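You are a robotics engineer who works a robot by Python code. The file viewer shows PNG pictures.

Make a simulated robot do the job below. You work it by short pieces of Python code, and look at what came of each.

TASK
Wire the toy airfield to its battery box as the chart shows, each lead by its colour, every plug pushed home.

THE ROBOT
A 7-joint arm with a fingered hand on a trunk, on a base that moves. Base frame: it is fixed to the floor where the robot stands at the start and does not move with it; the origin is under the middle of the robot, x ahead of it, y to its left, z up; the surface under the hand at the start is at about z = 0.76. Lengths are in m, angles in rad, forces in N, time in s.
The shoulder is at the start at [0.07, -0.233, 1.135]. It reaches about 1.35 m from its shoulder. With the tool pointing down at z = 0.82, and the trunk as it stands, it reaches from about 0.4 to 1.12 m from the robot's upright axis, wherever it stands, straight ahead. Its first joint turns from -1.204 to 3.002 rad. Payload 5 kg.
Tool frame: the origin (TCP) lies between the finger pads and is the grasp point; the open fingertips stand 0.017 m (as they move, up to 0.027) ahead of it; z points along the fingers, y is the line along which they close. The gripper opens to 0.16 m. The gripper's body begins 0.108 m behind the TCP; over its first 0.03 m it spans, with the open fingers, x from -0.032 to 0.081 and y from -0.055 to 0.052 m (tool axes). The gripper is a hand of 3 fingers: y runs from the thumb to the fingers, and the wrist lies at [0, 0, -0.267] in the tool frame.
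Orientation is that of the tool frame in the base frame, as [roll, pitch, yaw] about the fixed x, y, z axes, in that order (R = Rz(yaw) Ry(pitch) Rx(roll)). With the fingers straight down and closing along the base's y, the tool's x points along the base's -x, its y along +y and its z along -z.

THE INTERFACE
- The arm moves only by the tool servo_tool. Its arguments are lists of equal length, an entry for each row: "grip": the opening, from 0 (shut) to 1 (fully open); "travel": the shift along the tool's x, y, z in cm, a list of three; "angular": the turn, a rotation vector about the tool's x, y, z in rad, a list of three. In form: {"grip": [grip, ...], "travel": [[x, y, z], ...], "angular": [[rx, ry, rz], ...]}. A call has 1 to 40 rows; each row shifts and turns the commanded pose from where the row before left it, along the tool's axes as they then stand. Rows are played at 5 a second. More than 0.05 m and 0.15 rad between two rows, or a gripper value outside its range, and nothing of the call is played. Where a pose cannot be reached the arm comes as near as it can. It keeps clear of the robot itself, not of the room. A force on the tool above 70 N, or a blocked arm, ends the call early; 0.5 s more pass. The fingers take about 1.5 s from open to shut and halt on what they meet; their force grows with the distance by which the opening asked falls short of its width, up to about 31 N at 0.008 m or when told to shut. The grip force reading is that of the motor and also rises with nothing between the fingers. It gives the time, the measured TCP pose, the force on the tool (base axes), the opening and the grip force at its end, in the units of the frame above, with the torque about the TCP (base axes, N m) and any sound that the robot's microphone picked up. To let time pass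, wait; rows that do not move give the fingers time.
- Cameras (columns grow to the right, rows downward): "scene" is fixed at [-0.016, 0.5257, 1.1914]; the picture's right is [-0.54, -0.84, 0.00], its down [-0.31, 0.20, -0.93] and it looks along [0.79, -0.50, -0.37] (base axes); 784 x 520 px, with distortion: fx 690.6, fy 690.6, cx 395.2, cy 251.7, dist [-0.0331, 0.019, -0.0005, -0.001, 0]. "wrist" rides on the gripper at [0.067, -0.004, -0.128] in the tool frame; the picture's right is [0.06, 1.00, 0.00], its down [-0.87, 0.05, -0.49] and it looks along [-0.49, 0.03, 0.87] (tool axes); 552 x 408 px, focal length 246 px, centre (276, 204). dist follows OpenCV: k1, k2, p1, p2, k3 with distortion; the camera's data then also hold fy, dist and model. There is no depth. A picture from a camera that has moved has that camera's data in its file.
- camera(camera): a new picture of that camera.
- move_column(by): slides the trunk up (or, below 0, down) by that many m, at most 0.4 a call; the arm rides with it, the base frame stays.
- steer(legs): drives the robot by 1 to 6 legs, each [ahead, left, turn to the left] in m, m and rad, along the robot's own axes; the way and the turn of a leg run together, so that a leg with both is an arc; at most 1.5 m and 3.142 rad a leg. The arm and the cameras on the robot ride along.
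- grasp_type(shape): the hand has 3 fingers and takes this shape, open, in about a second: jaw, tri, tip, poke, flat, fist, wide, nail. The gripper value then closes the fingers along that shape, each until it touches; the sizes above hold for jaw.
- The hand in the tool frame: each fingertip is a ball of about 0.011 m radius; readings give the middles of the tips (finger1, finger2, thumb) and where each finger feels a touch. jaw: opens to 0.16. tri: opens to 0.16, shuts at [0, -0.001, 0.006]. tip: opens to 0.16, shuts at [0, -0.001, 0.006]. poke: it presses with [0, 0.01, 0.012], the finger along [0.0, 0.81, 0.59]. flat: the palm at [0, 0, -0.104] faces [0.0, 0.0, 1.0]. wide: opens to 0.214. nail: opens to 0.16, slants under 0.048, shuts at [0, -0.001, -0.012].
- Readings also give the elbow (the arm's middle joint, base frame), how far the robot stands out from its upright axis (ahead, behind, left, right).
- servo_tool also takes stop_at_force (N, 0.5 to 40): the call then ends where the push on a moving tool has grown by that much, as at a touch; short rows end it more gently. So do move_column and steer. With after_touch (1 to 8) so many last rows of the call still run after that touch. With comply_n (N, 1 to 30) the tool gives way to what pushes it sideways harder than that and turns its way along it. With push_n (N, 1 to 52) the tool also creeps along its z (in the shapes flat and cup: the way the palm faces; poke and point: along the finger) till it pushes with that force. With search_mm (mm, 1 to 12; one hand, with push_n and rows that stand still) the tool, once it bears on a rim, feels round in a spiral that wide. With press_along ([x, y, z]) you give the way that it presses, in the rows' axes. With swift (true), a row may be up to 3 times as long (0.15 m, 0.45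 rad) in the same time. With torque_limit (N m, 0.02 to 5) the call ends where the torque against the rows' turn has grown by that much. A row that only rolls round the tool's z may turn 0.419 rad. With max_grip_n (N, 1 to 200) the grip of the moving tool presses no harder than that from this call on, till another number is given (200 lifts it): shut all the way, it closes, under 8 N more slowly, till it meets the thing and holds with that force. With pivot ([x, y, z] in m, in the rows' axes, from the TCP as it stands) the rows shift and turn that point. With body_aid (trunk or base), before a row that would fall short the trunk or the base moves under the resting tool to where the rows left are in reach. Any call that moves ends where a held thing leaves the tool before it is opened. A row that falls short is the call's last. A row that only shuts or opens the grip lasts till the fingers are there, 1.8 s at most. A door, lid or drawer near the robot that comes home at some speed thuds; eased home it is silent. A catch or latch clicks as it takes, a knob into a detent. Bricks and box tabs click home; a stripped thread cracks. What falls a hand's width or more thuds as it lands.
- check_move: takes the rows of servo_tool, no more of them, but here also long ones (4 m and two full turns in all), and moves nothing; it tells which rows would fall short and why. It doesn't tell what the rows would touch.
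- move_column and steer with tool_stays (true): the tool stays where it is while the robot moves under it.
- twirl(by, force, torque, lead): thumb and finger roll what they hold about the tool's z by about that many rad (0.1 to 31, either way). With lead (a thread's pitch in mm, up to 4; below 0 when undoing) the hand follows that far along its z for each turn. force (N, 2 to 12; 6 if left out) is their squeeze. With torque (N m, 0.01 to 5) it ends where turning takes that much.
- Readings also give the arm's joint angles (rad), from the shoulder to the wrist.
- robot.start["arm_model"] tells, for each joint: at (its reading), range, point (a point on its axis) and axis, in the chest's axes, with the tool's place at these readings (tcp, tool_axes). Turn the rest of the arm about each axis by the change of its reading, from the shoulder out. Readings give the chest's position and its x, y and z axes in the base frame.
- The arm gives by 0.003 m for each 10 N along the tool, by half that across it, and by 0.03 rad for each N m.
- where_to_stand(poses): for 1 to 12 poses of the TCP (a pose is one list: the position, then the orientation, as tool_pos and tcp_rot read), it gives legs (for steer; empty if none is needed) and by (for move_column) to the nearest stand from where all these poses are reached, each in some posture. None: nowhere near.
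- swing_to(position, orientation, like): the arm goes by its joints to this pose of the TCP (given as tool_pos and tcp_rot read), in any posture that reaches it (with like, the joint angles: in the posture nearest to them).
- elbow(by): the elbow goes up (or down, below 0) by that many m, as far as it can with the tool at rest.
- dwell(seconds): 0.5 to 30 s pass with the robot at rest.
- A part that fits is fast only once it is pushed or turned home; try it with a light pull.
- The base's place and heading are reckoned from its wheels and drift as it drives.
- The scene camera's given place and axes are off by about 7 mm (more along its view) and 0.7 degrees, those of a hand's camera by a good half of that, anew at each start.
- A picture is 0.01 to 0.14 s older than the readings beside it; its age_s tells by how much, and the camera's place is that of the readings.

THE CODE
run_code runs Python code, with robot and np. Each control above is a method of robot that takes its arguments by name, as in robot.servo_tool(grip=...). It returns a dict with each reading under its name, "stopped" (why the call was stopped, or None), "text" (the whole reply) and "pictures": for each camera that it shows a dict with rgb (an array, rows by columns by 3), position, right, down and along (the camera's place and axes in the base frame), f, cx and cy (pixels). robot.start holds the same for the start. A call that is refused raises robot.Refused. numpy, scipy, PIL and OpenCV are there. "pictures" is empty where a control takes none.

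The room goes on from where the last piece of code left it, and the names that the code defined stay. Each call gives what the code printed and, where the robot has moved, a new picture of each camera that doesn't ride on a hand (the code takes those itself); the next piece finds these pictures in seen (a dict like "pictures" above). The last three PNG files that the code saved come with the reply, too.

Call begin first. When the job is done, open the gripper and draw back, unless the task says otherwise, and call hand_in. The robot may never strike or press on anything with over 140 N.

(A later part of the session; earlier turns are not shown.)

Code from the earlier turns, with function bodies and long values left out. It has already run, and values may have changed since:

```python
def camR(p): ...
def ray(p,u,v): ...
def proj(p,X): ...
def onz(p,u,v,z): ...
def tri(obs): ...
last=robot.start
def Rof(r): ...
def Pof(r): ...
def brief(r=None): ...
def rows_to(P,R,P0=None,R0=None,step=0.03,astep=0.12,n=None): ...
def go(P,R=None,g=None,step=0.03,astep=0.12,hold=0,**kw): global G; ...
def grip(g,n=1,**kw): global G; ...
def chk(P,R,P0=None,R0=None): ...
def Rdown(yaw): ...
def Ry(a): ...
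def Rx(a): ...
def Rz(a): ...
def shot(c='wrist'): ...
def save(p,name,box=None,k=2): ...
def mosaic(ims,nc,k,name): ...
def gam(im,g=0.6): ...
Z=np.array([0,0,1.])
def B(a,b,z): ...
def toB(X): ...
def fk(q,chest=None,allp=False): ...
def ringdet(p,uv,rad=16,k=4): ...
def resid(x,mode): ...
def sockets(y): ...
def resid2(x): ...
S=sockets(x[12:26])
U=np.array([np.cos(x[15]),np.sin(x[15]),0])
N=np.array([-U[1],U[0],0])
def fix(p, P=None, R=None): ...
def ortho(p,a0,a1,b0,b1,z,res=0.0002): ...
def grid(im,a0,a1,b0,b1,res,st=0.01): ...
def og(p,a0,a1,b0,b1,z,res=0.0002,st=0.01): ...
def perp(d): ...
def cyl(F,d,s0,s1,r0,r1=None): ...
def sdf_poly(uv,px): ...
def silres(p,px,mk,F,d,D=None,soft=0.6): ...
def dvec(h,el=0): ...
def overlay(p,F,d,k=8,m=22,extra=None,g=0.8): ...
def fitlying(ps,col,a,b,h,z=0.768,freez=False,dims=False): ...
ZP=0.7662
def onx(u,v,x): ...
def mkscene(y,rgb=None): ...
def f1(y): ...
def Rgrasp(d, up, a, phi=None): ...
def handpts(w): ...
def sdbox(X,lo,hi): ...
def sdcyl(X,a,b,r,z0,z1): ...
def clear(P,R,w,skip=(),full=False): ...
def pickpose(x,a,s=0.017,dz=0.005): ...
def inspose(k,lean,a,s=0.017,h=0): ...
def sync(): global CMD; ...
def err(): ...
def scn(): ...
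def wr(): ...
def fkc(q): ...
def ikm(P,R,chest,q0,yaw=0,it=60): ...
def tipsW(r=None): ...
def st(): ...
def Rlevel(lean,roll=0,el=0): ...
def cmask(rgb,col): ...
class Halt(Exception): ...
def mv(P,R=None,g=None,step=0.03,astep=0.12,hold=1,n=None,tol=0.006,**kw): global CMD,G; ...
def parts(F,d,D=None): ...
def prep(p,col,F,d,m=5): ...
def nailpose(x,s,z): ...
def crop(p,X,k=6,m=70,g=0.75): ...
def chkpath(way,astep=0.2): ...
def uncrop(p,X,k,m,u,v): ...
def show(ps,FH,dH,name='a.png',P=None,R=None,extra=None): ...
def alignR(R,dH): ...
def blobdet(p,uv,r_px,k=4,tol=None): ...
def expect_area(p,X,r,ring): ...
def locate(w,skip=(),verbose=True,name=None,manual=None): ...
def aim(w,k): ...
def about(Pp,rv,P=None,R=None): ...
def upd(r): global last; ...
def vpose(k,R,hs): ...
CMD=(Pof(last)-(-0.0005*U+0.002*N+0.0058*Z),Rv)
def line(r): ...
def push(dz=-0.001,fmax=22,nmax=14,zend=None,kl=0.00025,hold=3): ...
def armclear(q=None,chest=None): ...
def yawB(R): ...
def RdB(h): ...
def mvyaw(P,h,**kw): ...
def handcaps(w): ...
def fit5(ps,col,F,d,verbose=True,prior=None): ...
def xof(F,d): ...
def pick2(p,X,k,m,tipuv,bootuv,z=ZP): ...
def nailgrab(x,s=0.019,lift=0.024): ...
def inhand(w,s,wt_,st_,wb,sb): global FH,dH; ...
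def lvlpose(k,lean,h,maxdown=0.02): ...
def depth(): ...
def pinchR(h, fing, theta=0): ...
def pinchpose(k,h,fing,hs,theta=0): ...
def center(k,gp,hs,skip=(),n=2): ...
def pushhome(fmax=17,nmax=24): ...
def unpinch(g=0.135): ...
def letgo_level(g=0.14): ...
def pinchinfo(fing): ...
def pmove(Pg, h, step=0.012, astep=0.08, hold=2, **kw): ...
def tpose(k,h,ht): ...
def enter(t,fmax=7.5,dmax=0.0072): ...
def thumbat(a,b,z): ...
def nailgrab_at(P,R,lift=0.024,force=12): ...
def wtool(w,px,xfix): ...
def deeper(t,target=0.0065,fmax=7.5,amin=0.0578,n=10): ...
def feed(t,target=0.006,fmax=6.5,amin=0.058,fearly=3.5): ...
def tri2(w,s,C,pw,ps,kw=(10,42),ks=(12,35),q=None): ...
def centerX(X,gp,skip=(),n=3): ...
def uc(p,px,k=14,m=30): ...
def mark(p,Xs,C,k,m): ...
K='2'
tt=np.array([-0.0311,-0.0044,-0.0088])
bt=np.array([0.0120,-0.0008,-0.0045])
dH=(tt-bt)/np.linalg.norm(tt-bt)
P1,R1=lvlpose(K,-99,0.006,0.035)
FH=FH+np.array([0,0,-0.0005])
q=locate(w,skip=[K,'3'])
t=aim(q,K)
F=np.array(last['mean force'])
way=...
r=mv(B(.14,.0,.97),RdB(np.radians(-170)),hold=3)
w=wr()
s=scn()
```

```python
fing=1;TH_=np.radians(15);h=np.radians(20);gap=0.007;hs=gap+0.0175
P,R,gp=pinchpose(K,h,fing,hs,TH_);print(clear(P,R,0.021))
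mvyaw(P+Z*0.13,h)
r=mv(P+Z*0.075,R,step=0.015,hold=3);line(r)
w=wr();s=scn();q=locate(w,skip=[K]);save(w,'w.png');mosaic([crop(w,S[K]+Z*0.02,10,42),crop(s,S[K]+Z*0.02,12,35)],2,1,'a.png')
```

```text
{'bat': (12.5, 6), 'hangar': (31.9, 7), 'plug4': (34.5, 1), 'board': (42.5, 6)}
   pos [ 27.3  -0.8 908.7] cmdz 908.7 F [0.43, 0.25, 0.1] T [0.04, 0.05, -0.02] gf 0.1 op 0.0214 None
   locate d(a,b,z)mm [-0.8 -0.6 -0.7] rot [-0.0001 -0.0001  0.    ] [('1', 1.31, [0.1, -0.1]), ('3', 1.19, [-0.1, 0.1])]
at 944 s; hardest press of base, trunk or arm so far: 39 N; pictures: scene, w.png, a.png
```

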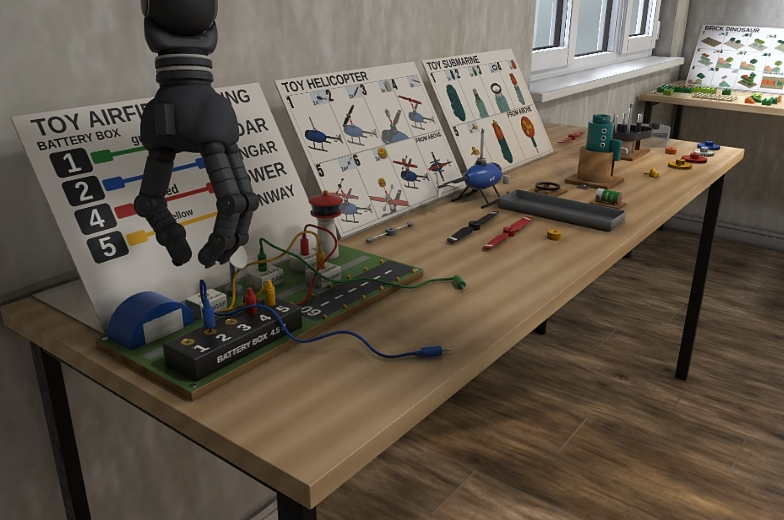

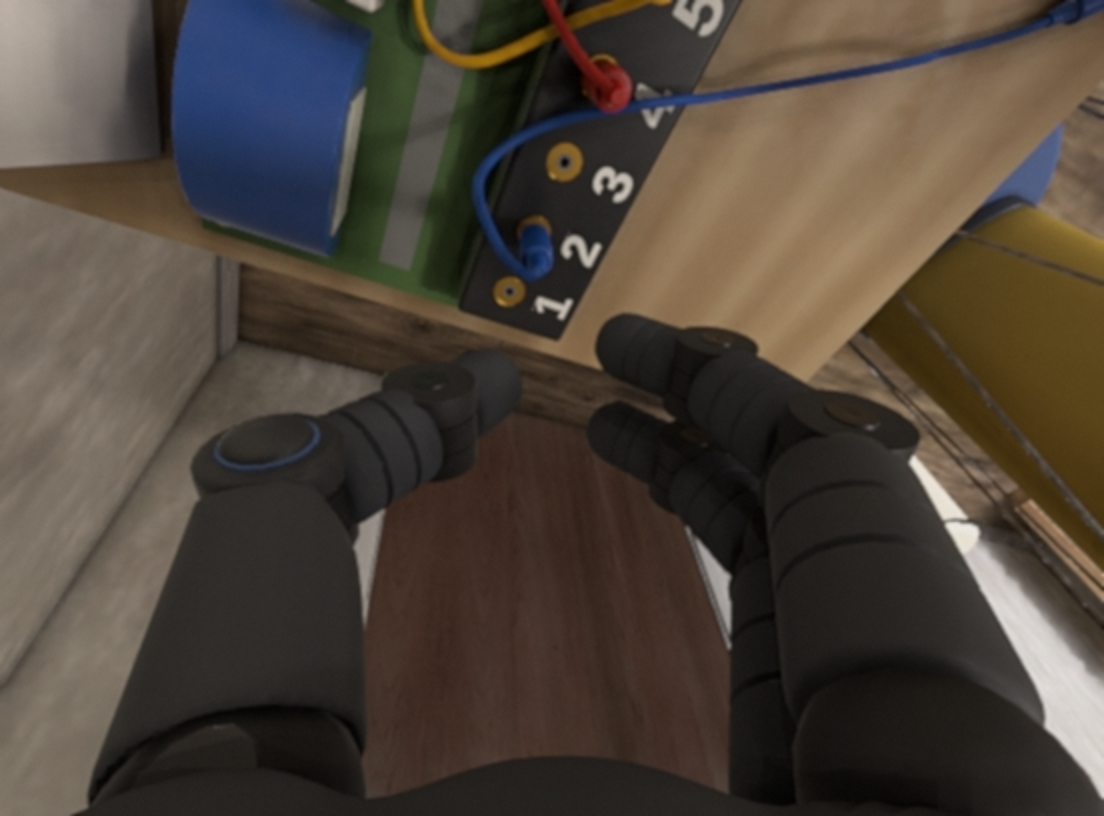

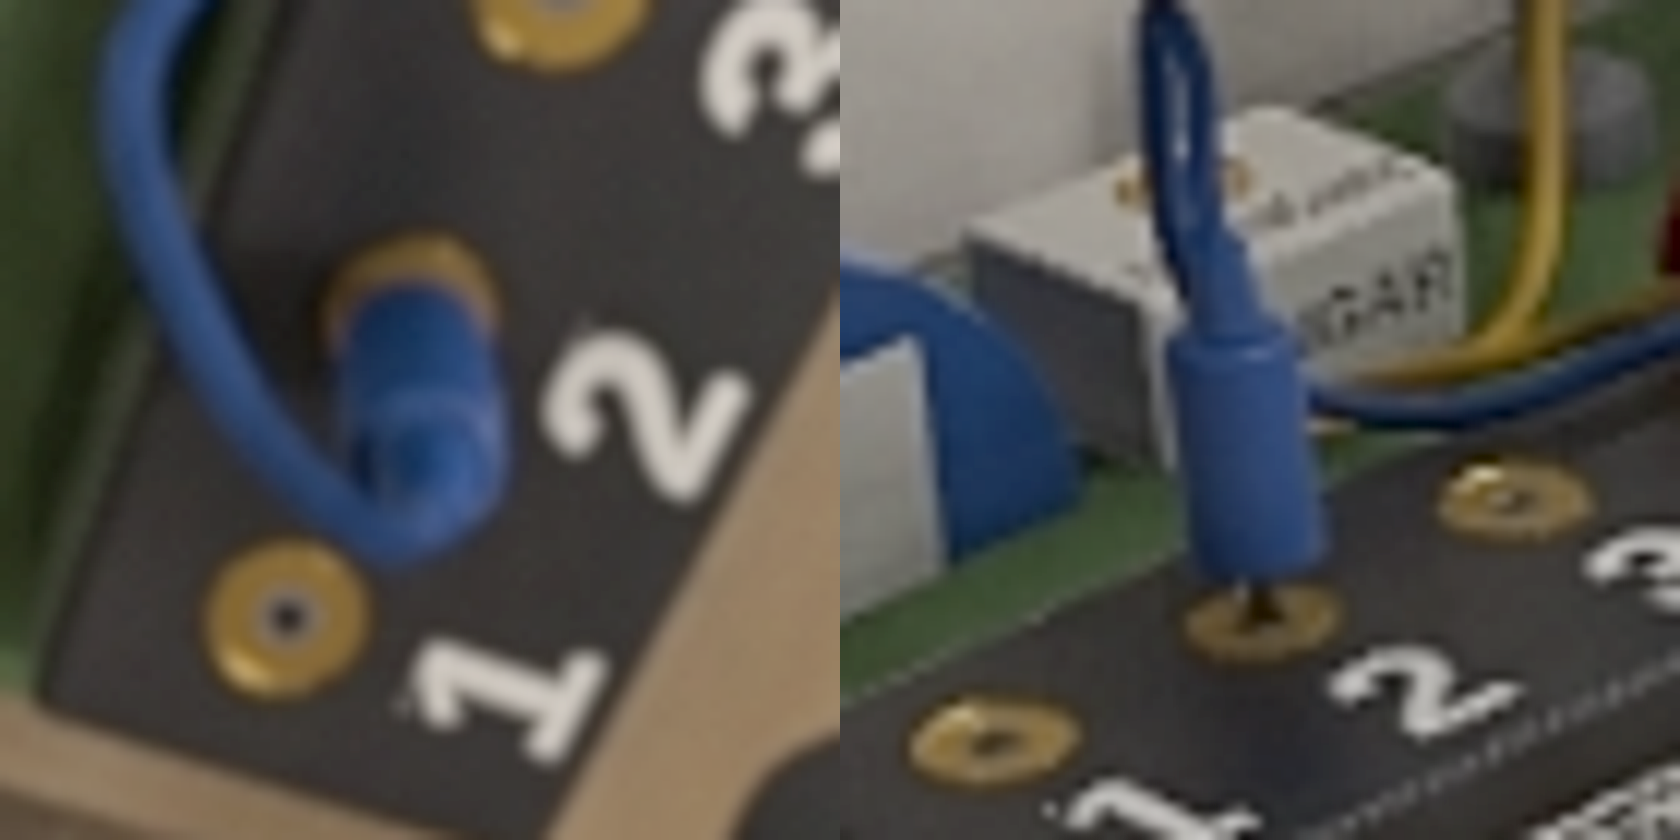

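```python
C=S[K]+Z*0.02
top,e1=tri2(w,s,C,(425,460),(394,335),q=q);ring,e2=tri2(w,s,C,(413,320),(422,620),q=q)
v=top-ring;print(np.array([v@U,v@N,v[2]])*1000)
X=S[K]+Z*hs+v*[1,1,0]*0.8
gp=np.array([0.0075,0.0012,0.0052]);P=X-R@gp
r=mv(P+Z*0.03,R,step=0.008,hold=0,stop_at_force=3);line(r)
r=mv(P+Z*0.008,R,step=0.004,hold=2,stop_at_force=3);line(r)
q=centerX(X+Z*0.008,gp,skip=[K],n=2)
r=mv(CMD[0]-Z*0.008,step=0.003,hold=3,stop_at_force=3);line(r)
q=centerX(X,gp,skip=[K])
s=scn();mosaic([crop(q,S[K]+Z*0.02,8,52),crop(s,S[K]+Z*0.02,12,35)[:832,:832]],2,1,'a.png');save(q,'w.png')
```

```text
[ 0.6399  1.718  30.0173]
   pos [ 26.8   0.9 864.2] cmdz 863.5 F [-0.3, -1.0, 0.2] T [-0.02, 0.03, -0.03] gf 0.1 op 0.0214 None
   pos [ 26.2   1.8 840.6] cmdz 841.5 F [-0.05, -0.25, -0.35] T [0.01, 0.01, 0.02] gf 0.2 op 0.0214 None
   locate d(a,b,z)mm [-0.2  0.2  0. ] rot [ 0. -0. -0.] [('3', 1.16, [-0.0, 0.0])]
   off [-0.6  1.4 -0.3]
   off [-0.6  0.4  0.2]
   pos [ 26.5   1.3 833.4] cmdz 834.0 F [-0.12, -0.1, -0.35] T [-0.02, 0.01, -0.02] gf 0.0 op 0.0214 None
   locate d(a,b,z)mm [-0.  -1.2  0.4] rot [-0.0001 -0.      0.0001] [('3', 1.14, [0.0, 0.0])]
   off [ 0.4 -0.3 -0.7]
at 953 s; hardest press of base, trunk or arm so far: 39 N; pictures: scene, a.png, w.png
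```

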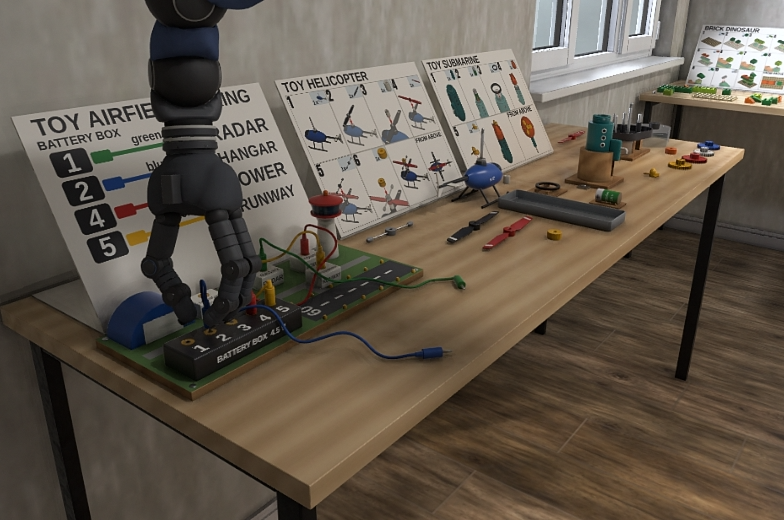

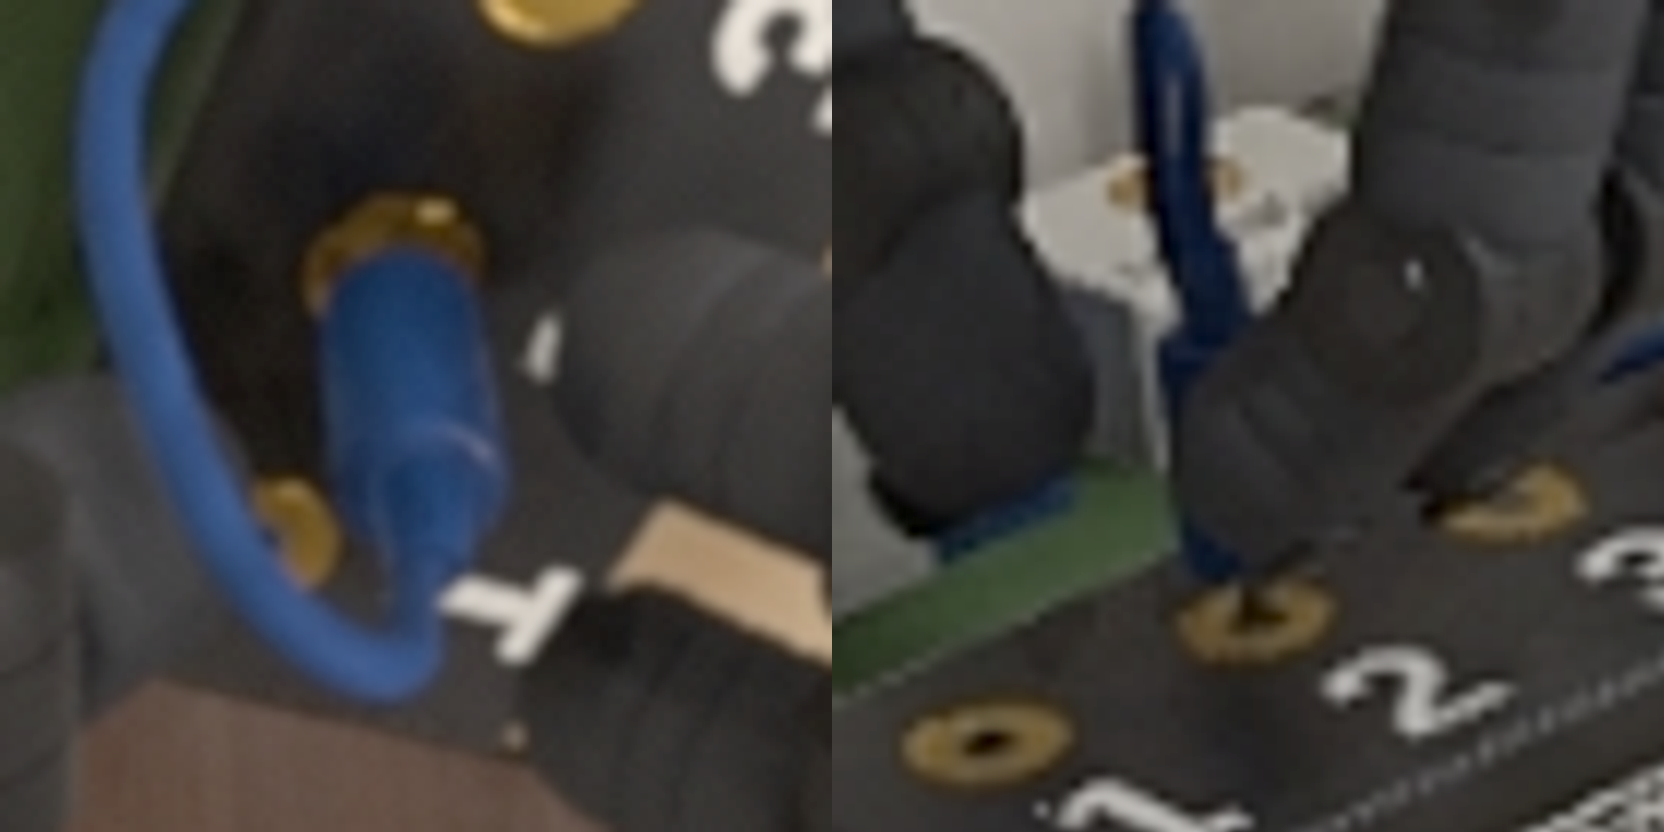

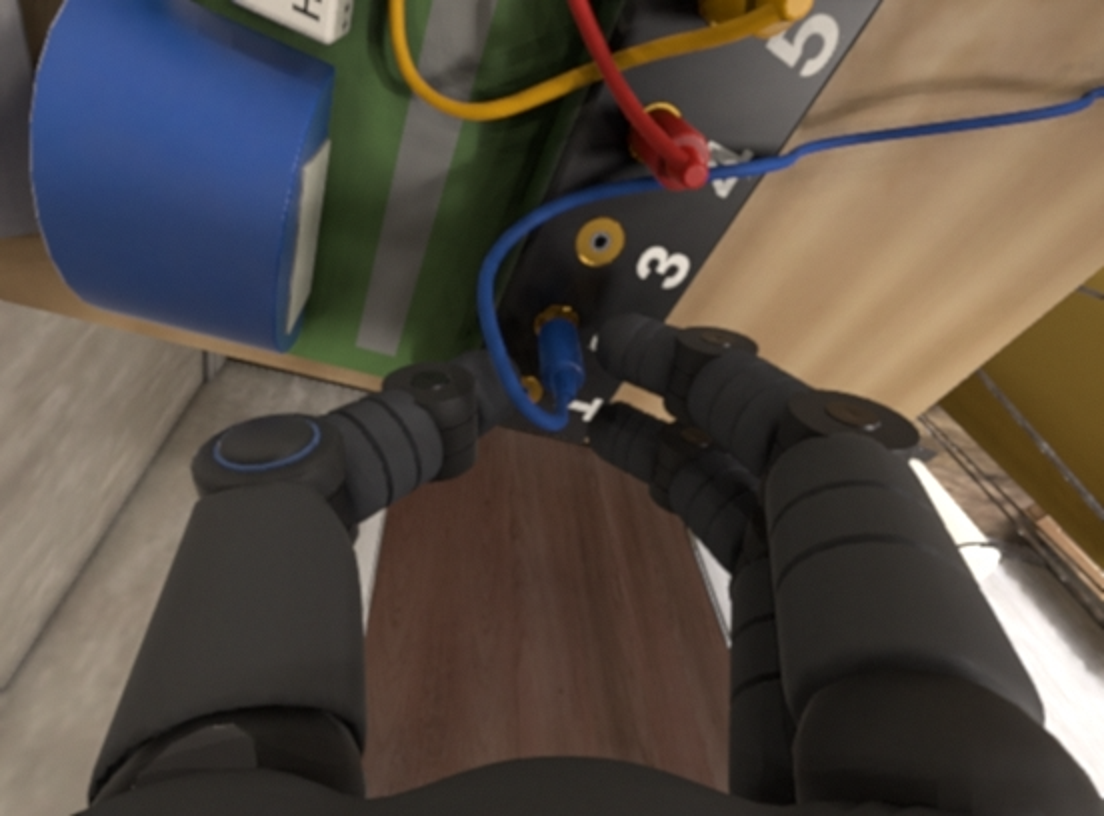

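```python
r=grip(0,4,max_grip_n=7);line(r);pc0=pinchinfo(fing)
r=grip(0,2,max_grip_n=15);line(r);pc=pinchinfo(fing)
assert pc is not None and pc0 is not None
w_in=locate(wr(),skip=[K])
e=w_in['R'].T@(S[K]-w_in['tcp']);dH=(e-pc)/np.linalg.norm(e-pc);FH=e-dH*gap;print(FH,dH,np.linalg.norm(FH-pc))
dWn=w_in['R']@dH;print('world dir',dWn@U,dWn@N)
for i in range(8):
    r=mv(CMD[0]-dWn*0.001,n=1,hold=1,tol=0.012);print(i,r['wrist_force'],r['gripper_force'])
    if r['wrist_force'][2]<-9: raise Halt('stuck')
r=mv(CMD[0]+Z*0.014,step=0.004,hold=3);line(r);pc=pinchinfo(fing)
w=wr();s=scn();show([w,s],FH,dH,extra=[S[K]])
```

```text
pos [ 26.4   1.4 833.3] cmdz 834.0 F [0.03, -0.18, 0.06] T [0.02, 0.02, 0.02] gf 3.7 op 0.0046 [[0.0097, 0.0067, 0.0061], None, [0.0041, -0.0048, 0.0054]]
   pinch centre [6.9 1.  5.8] span 31.4 off line -1.6 gf 3.7
   pos [ 26.6   1.1 833.1] cmdz 834.0 F [-0.1, -0.55, 0.21] T [-0.05, 0.0, -0.02] gf 9.7 op 0.0034 [[0.0101, 0.0072, 0.0071], None, [0.0037, -0.0038, 0.0038]]
   pinch centre [6.9 1.7 5.4] span 31.1 off line -1.4 gf 9.7
   locate d(a,b,z)mm [-0.1 -1.1  0.4] rot [-0.0001 -0.      0.0001] [('3', 1.13, [0.0, 0.0])]
[ 0.0107 -0.0003  0.0215] [ 0.2274 -0.1199  0.9664] 0.01656102099055303
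world dir 0.007703769219484897 -0.0005308168267060124
0 [-0.9, -2.5, -1.0] 13.6
1 [-0.1, -1.1, -0.8] 15.1
2 [-1.2, -0.2, -0.3] 14.7
3 [-0.5, -1.3, -0.8] 15.0
4 [-0.2, -1.0, 0.2] 15.1
5 [-0.4, -0.8, 1.6] 14.7
6 [0.0, -0.2, 0.4] 14.9
7 [0.0, 0.7, -1.0] 13.8
   pos [ 25.9   1.8 855.5] cmdz 856.0 F [0.15, -0.21, -0.29] T [0.0, -0.01, 0.0] gf 15.2 op 0.0007 [[0.0098, 0.0073, 0.0072], None, [0.0015, -0.0037, 0.0048]]
   pinch centre [5.6 1.8 6. ] span 29.5 off line -2.3 gf 15.2
at 962 s; hardest press of base, trunk or arm so far: 39 N; pictures: scene, a.png
```

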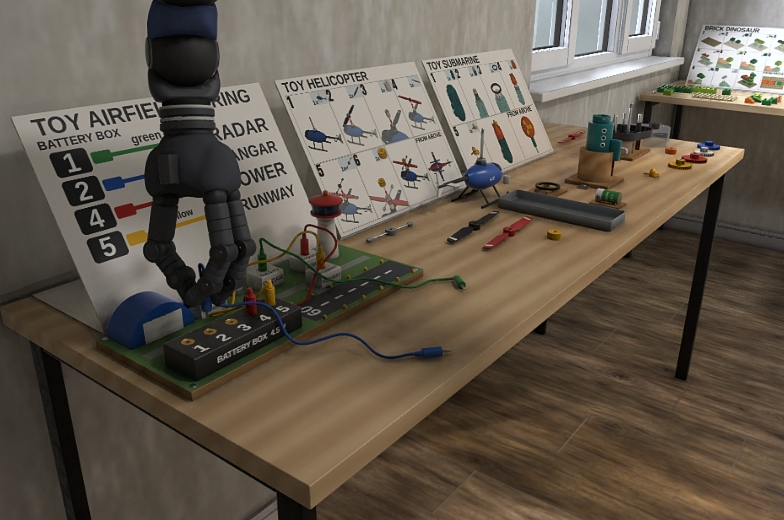

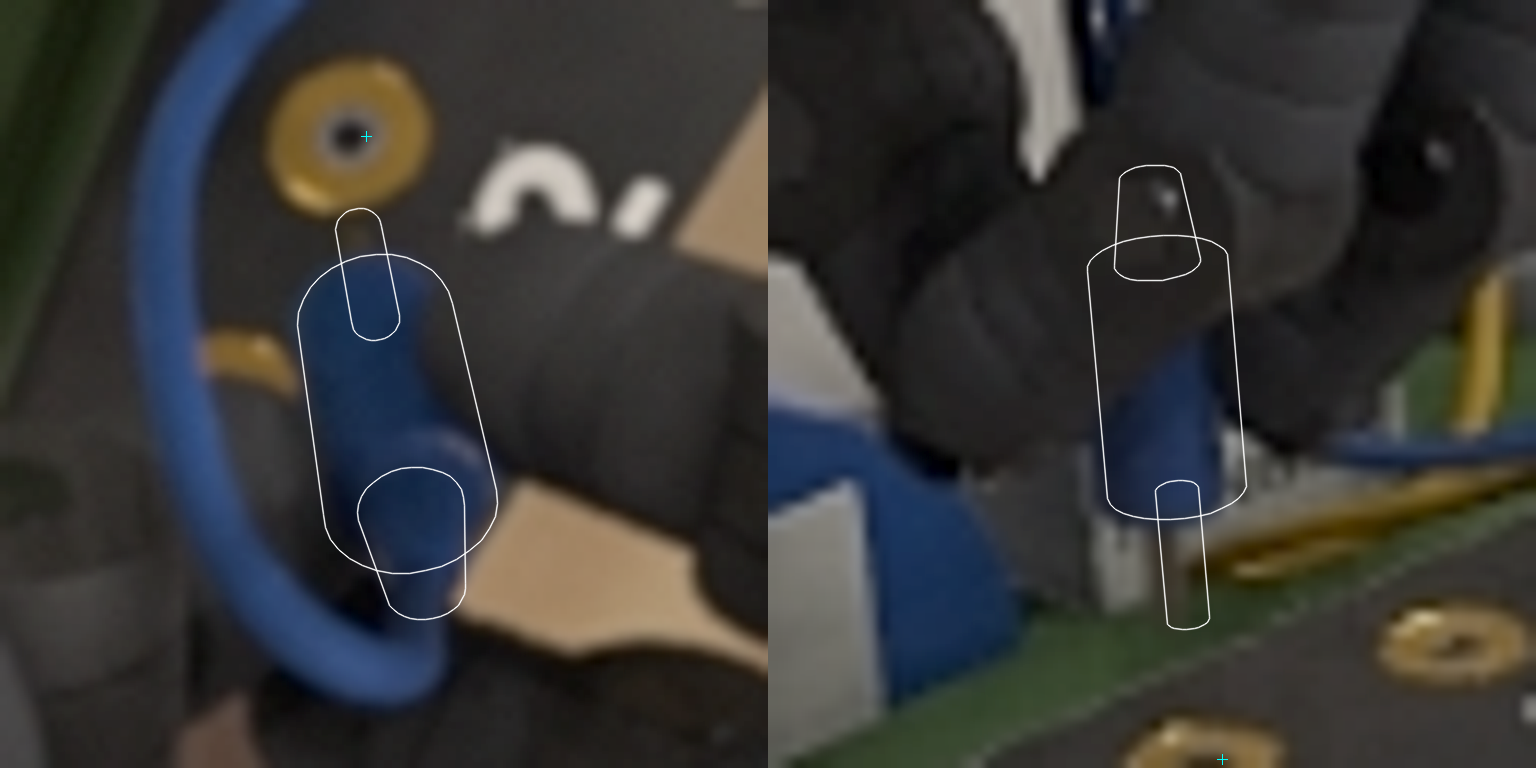

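```python
r=pmove(B(.03,.015,.905),np.radians(10),step=0.014,hold=0);line(r)
r=pmove(B(.06,.05,.93),np.radians(-70),step=0.015,astep=0.13,hold=0);line(r)
K='HANGAR';h=np.radians(-145)
P,R=tpose(K,h,0.08)
r=mv(P,R,step=0.015,astep=0.13,hold=0);line(r)
P,R=tpose(K,h,0.035);print(clear(P-Z*0.049,R,0.012))
r=mv(P,R,step=0.01,hold=3,stop_at_force=3);line(r);pc=pinchinfo(fing)
w=wr();s=scn();q=locate(w);t=aim(q,K)
C=w['tcp']+w['R']@(FH+dH*0.012)
mosaic([crop(w,C,10,42),crop(s,C,10,42)],2,1,'a.png');save(w,'w.png')
```

```text
pos [ 26.1  17.8 913.3] cmdz 911.6 F [-0.3, -0.1, 0.4] T [0.02, 0.0, 0.0] gf 14.9 op 0.0007 [[0.0098, 0.0073, 0.0074], None, [0.0017, -0.0039, 0.0047]]
   pos [ 60.7  57.  937.7] cmdz 936.6 F [-0.2, 0.3, -1.2] T [-0.02, -0.04, -0.04] gf 14.7 op 0.0002 [[0.0099, 0.0073, 0.0064], None, [0.0023, -0.0039, 0.0048]]
   pos [108.6 104.4 912.4] cmdz 911.4 F [-0.7, -0.3, 0.7] T [0.01, -0.04, 0.01] gf 15.4 op 0.0002 [[0.0096, 0.0087, 0.007], None, [0.0018, -0.0033, 0.0052]]
{'boxHANGAR': (4.9, 6), 'hangar': (14.8, 0), 'dish': (20.6, 7), 'board': (26.9, 6)}
   pos [108.4 102.4 866.5] cmdz 866.4 F [-0.04, 0.11, -0.1] T [-0.02, -0.02, 0.02] gf 14.2 op 0.0002 [[0.0104, 0.0078, 0.007], None, [0.0019, -0.0025, 0.0048]]
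   pinch centre [6.2 2.6 5.9] span 28.8 off line -2.0 gf 14.2
   locate d(a,b,z)mm [-0.2  1.   0.6] rot [ 0.0005 -0.0003 -0.0012] [('HANGAR', 1.1, [0.0, -0.1]), ('L00', np.float64(1.0), [0.3, 0.1]), ('L10', np.float64(1.01), [-0.3, 0.0]), ('L20', np.float64(1.15), [-0.1, 0.1]), ('L30', np.float64(1.26), [0.1, 0.1])]
   tip-socket (a,b,z) mm [ 0.6  0.8 35.8] tilt [0.004 0.002]
at 973 s; hardest press of base, trunk or arm so far: 39 N; pictures: scene, a.png, w.png
```

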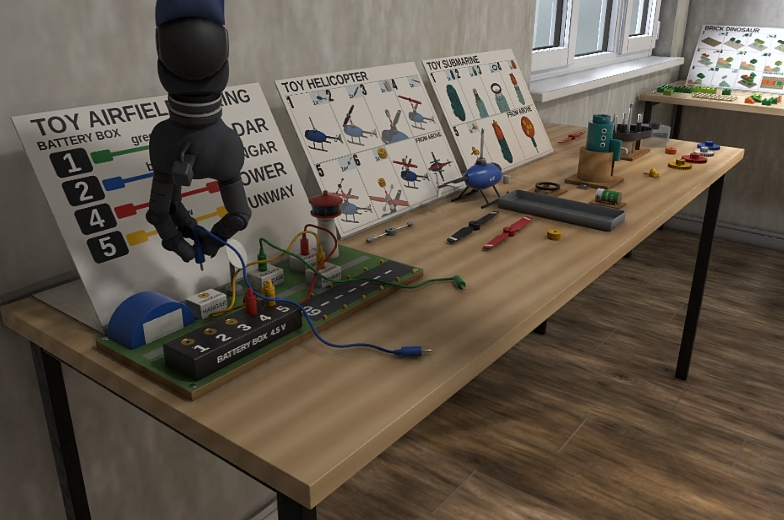

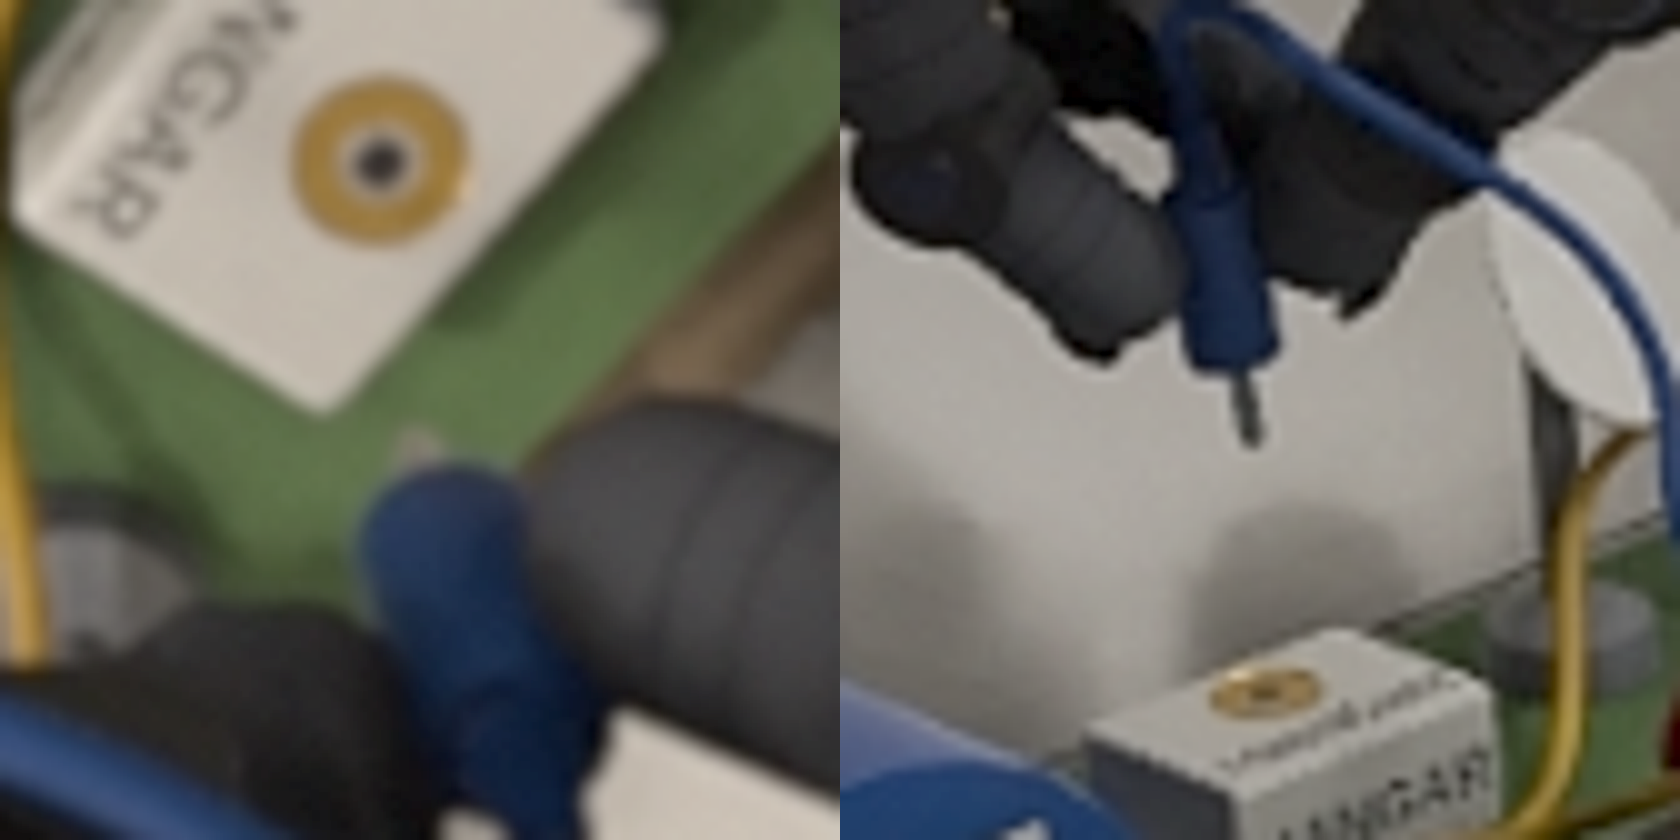

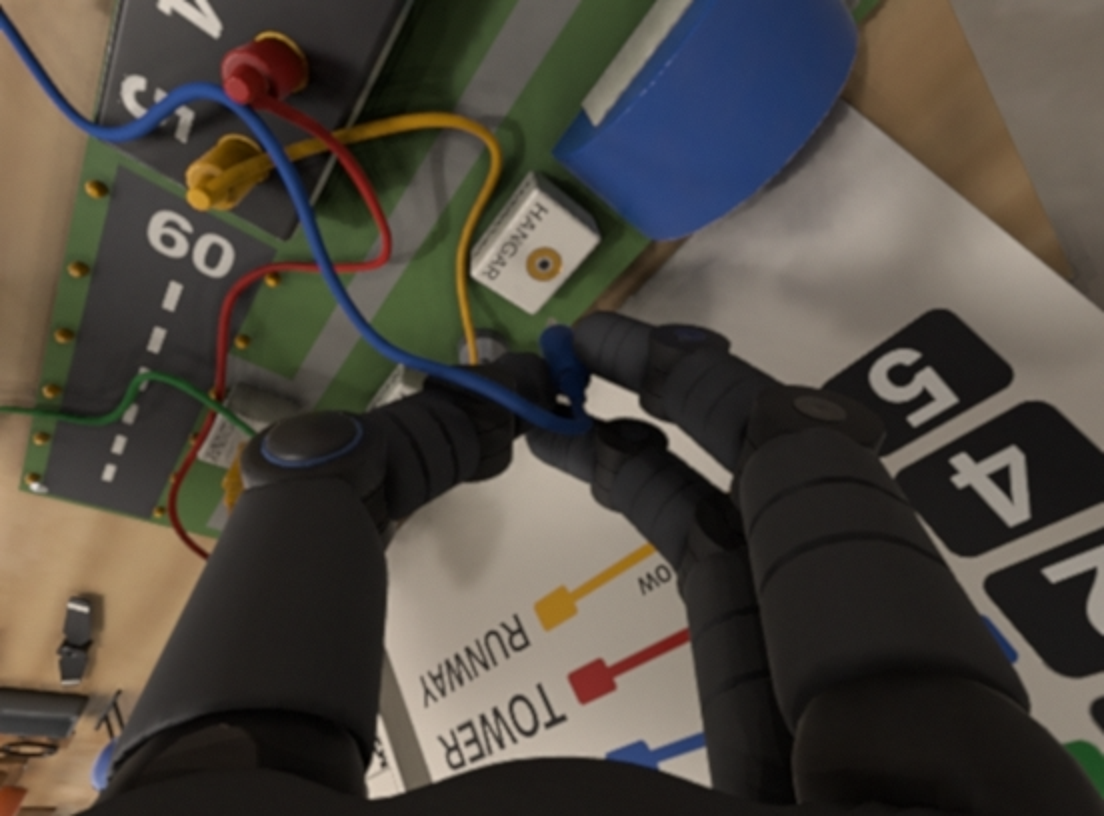

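```python
def uc(p,px,k=10,m=42): return np.array(uncrop(p,C,k,m,*px))
ds=proj(s,S[K])-uc(s,(426,693));print('scene offset px',ds)
pts=[]
for pw,ps in [((421,447),(411,434)),((442,545),(393,350)),((518,755),(369,195))]:
    X,e=tri([(q,*uc(w,pw)),(s,*(uc(s,ps)+ds))]);p_=q['R'].T@(X-q['tcp']);pts.append(p_);print(p_,e)
print('pc',pc,'model tip',FH+dH*0.012,'FH',FH,'top',FH-dH*0.024)
d1=pts[0]-pts[2];print(d1/np.linalg.norm(d1),np.linalg.norm(d1),dH)
d2=pts[0]-pc;d2/=np.linalg.norm(d2);print(d2)
dH=d1/np.linalg.norm(d1)*0.6+d2*0.4;dH/=np.linalg.norm(dH);FH=pts[0]-dH*0.012
P,R=tpose(K,h,0.006);print(clear(P-Z*0.02,R,0.012))
r=mv(P,R,step=0.005,astep=0.03,hold=3,stop_at_force=3);line(r);pinchinfo(fing)
w=wr();s=scn();q=locate(w);t=aim(q,K);show([q,s],FH,dH,extra=[S[K]])
```

```text
scene offset px [ 2.1046 -0.5598]
[ 0.0115 -0.0021  0.0351] [0.0002 0.0002]
[0.0093 0.     0.0232] [0.0008 0.0008]
[0.0039 0.0047 0.0029] [0.0004 0.0004]
pc [0.0062 0.0026 0.0059] model tip [ 0.0134 -0.0017  0.0331] FH [ 0.0107 -0.0003  0.0215] top [ 0.0052  0.0026 -0.0017]
[ 0.2257 -0.2011  0.9532] 0.03379889598074607 [ 0.2274 -0.1199  0.9664]
[ 0.1782 -0.1595  0.971 ]
{'boxHANGAR': (5.0, 6), 'hangar': (16.1, 0), 'dish': (22.0, 7), 'board': (27.0, 6)}
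   pos [109.  102.3 839. ] cmdz 838.7 F [-0.38, -0.15, -0.18] T [-0.01, 0.0, -0.01] gf 15.3 op 0.0002 [[0.0102, 0.0083, 0.0076], None, [0.0022, -0.003, 0.0051]]
   pinch centre [6.2 2.6 6.4] span 28.8 off line -1.9 gf 15.3
   locate d(a,b,z)mm [ 0.4 -0.2  0.6] rot [ 0.0004  0.0003 -0.0005] [('HANGAR', 1.15, [0.0, -0.0]), ('L00', np.float64(1.01), [-0.1, 0.3]), ('L11', np.float64(1.11), [-0.1, -0.3])]
   tip-socket (a,b,z) mm [1.1 1.8 7.1] tilt [0.002 0.001]
at 979 s; hardest press of base, trunk or arm so far: 39 N; pictures: scene, a.png
```

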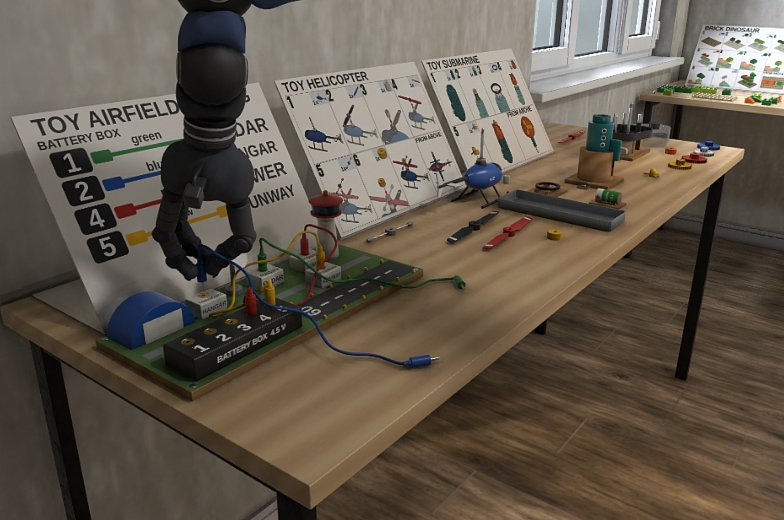

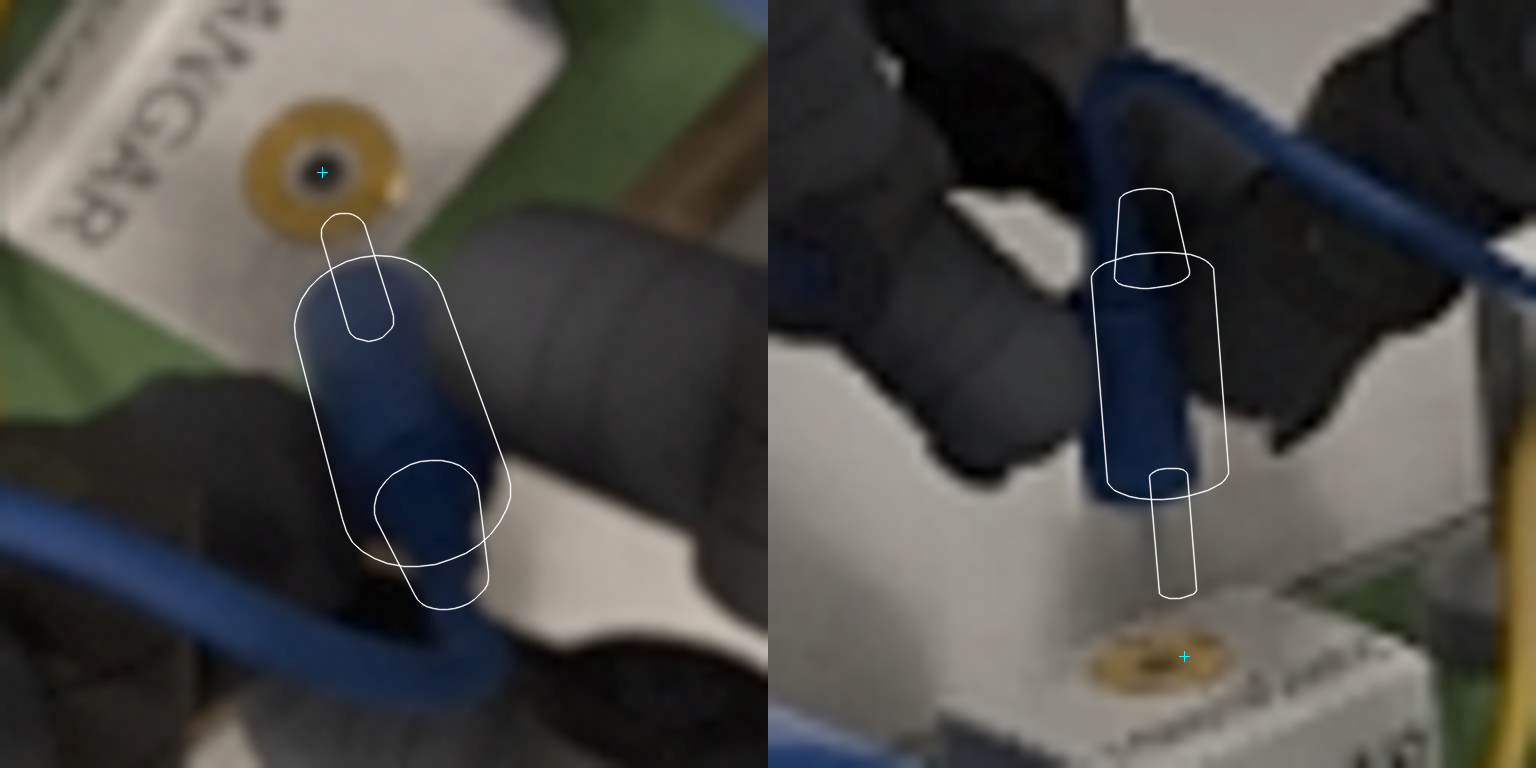

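```python
mv(CMD[0]-t+Z*0.0025,step=0.002,hold=3)
w=wr();q=locate(w);t=aim(q,K)
feed(t,0.005,fmax=5,amin=0,fearly=3)
pinchinfo(fing)
w=wr();s=scn();q=locate(w,skip=[K]);t=aim(q,K);show([q,s],FH,dH,extra=[S[K]])
```

```text
locate d(a,b,z)mm [0.1 0.8 0.6] rot [-0.0008  0.0009  0.0004] [('HANGAR', 1.09, [-0.0, 0.2]), ('L00', np.float64(1.02), [-0.3, -0.1]), ('L11', np.float64(1.2), [-0.1, -0.5]), ('L21', np.float64(1.31), [1.3, 0.1])]
   tip-socket (a,b,z) mm [0.3 0.8 2.4] tilt [0.002 0.001]
   depth -1.4 F [-0.02, 0.29, -0.61] gf 14.6 arm 0.3331
   depth -0.4 F [0.24, -0.37, -0.1] gf 15.1 arm 0.3321
   depth 0.5 F [-0.15, 0.08, 0.2] gf 15.6 arm 0.3309
   depth 1.3 F [0.47, 0.66, 0.54] gf 14.9 arm 0.3294
   depth 2.1 F [0.45, 0.88, 1.06] gf 14.7 arm 0.3282
   depth 2.9 F [0.18, 0.4, 1.68] gf 14.9 arm 0.328
   depth 3.7 F [0.26, 0.25, 2.03] gf 15.4 arm 0.328
   depth 4.5 F [-0.2, 0.35, 2.54] gf 15.5 arm 0.3274
   depth 5.0 F [0.45, 0.52, 3.88] gf 14.9 arm 0.3262
   pinch centre [5.9 1.8 5.6] span 28.8 off line -1.7 gf 14.9
   locate d(a,b,z)mm [-0.   0.9 -0.1] rot [-0.0002 -0.     -0.0002] [('L11', np.float64(1.19), [0.1, 0.0])]
   tip-socket (a,b,z) mm [-0.6 -0.8 -5.9] tilt [-0.     0.002]
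at 991 s; hardest press of base, trunk or arm so far: 39 N; pictures: scene, a.png
```

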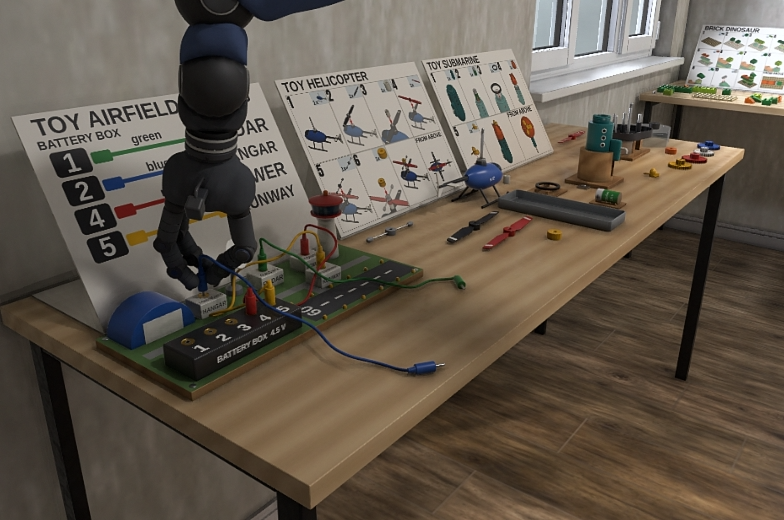

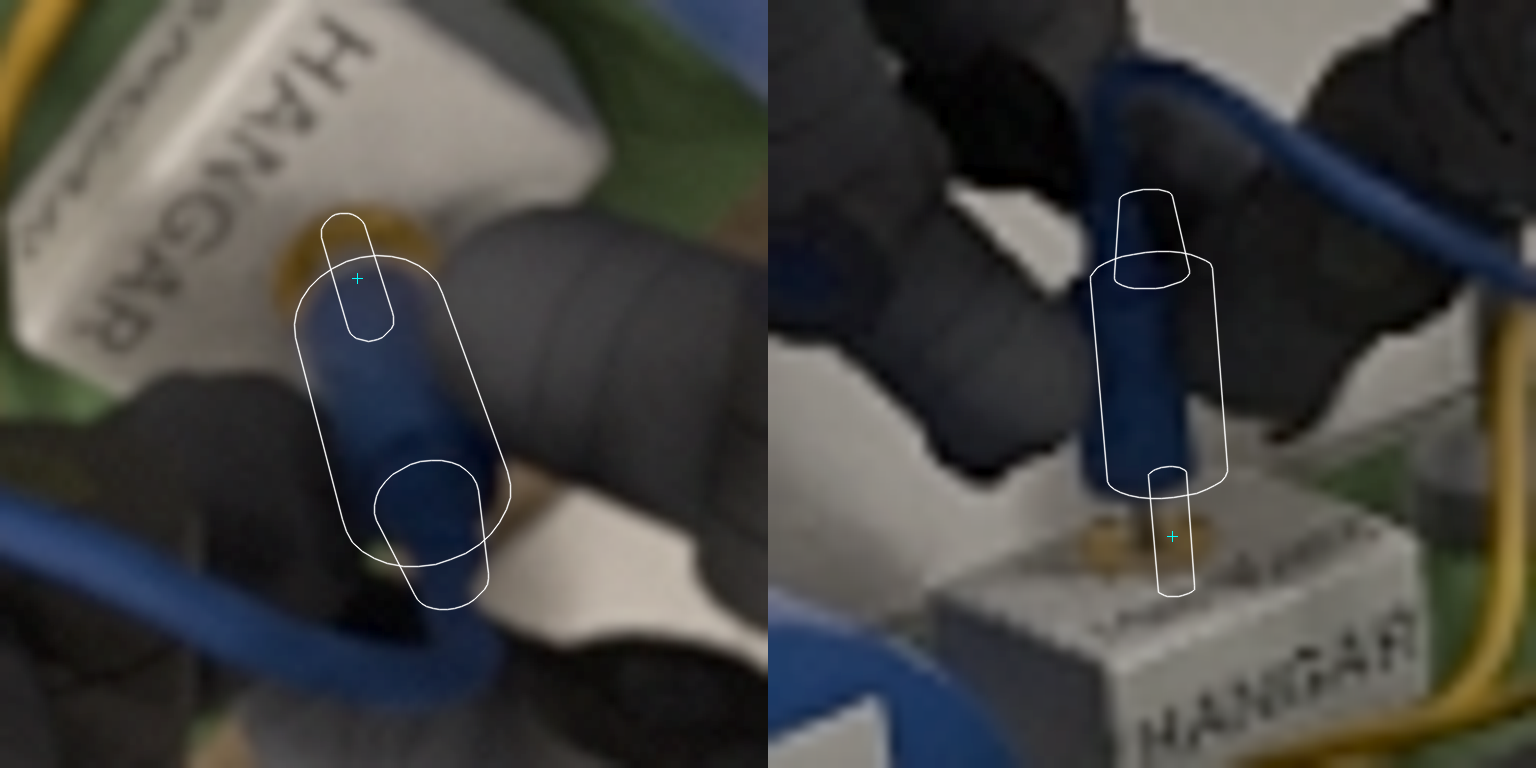

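```python
r=grip(0,2,max_grip_n=23);line(r);pinchinfo(fing)
r=mv(CMD[0]-Z*0.003,n=2,hold=1,tol=0.025);line(r)
sn=pushhome();print('snapped',sn)
s=scn();print('free plug',toB(onz(s,425,368,ZP)) if True else '')
```

```text
pos [107.7  99.7 826.7] cmdz 825.1 F [0.46, 0.81, 3.19] T [-0.01, 0.01, -0.03] gf 23.0 op 0.0002 [[0.0101, 0.0091, 0.0066], None, [0.0011, -0.0036, 0.0051]]
   pinch centre [5.6 2.8 5.9] span 27.6 off line -1.8 gf 23.0
   pos [107.6  98.8 824.5] cmdz 822.1 F [1.0, 0.9, 4.6] T [0.05, -0.02, 0.02] gf 23.2 op 0.0002 [[0.0091, 0.0092, 0.007], None, [0.0015, -0.0018, 0.0047]]
   pos [107.1 100.3 823.9] cmdz 821.1 F [-0.59, 0.82, 5.74] T [0.07, 0.01, -0.01] gf 23.2 op 0.0002 [[0.0097, 0.0093, 0.0071], None, [0.0004, -0.0028, 0.0054]]
   pos [107.1  99.9 823.4] cmdz 820.1 F [0.81, 0.92, 7.71] T [0.05, 0.05, 0.02] gf 22.7 op 0.0002 [[0.0104, 0.0093, 0.0074], None, [0.0011, -0.0016, 0.0046]]
   pos [107.1  99.3 823.1] cmdz 819.1 F [0.3, 0.05, 8.03] T [0.07, 0.05, 0.0] gf 23.2 op 0.0002 [[0.0105, 0.0098, 0.0066], None, [0.0009, -0.002, 0.0047]]
   pos [107.2  98.9 822.6] cmdz 818.1 F [1.06, 0.0, 10.28] T [0.07, 0.01, -0.01] gf 22.7 op 0.0002 [[0.0109, 0.0089, 0.0072], None, [0.0007, -0.0018, 0.0049]]
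   pos [107.1 100.3 822.9] cmdz 817.1 F [0.62, -0.44, 12.04] T [0.09, 0.0, 0.02] gf 22.5 op 0.0002 [[0.0098, 0.01, 0.0069], None, [0.001, -0.0015, 0.0045]]
   pos [107.8 100.2 821.4] cmdz 816.1 F [0.36, -1.36, 13.68] T [0.07, 0.01, -0.02] gf 23.2 op 0.0002 [[0.0098, 0.009, 0.0071], None, [0.0009, -0.0021, 0.0053]]
   pos [107.8 100.3 820.5] cmdz 815.1 F [0.02, -1.71, 13.48] T [0.08, 0.03, -0.01] gf 23.2 op 0.0002 [[0.0102, 0.0089, 0.0059], None, [0.0005, -0.0018, 0.0055]]
  !! heard: snap
   pos [108.7  99.3 817.7] cmdz 814.1 F [-0.31, -0.34, 8.98] T [0.1, 0.03, -0.02] gf 22.7 op 0.0002 [[0.0099, 0.0085, 0.0066], None, [0.001, -0.0021, 0.0041]]
   pos [108.8  99.5 817.2] cmdz 813.1 F [0.56, 0.25, 9.52] T [0.13, 0.04, -0.01] gf 22.8 op 0.0002 [[0.0096, 0.0093, 0.0072], None, [-0.0004, -0.0016, 0.0037]]
   pos [108.8  99.6 817. ] cmdz 812.1 F [0.13, -1.01, 11.03] T [0.1, 0.0, 0.07] gf 22.6 op 0.0002 [[0.01, 0.0089, 0.0069], None, [0.0007, -0.0016, 0.0041]]
   pos [108.8  99.6 816.8] cmdz 811.1 F [0.8, -1.02, 12.58] T [0.12, 0.03, -0.01] gf 22.2 op 0.0002 [[0.0099, 0.0086, 0.0067], None, [0.0015, -0.0019, 0.0037]]
   pos [108.8  99.6 816.8] cmdz 810.1 F [0.12, -0.7, 12.9] T [0.14, 0.03, 0.0] gf 22.5 op 0.0002 [[0.01, 0.0093, 0.0076], None, [0.0015, -0.0019, 0.004]]
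   pos [109.3  99.4 815.7] cmdz 809.1 F [0.39, -0.97, 14.83] T [0.14, 0.02, 0.02] gf 22.9 op 0.0002 [[0.0097, 0.009, 0.0065], None, [0.001, -0.0021, 0.0039]]
   pos [109.6  99.4 815.3] cmdz 808.1 F [-0.61, -1.48, 17.26] T [0.17, 0.04, -0.01] gf 23.2 op 0.0002 [[0.0097, 0.0088, 0.0068], None, [0.001, -0.0025, 0.0036]]
snapped True
free plug [ 0.177  -0.2058  0.7662]
at 1005 s; hardest press of base, trunk or arm so far: 39 N; pictures: scene
```

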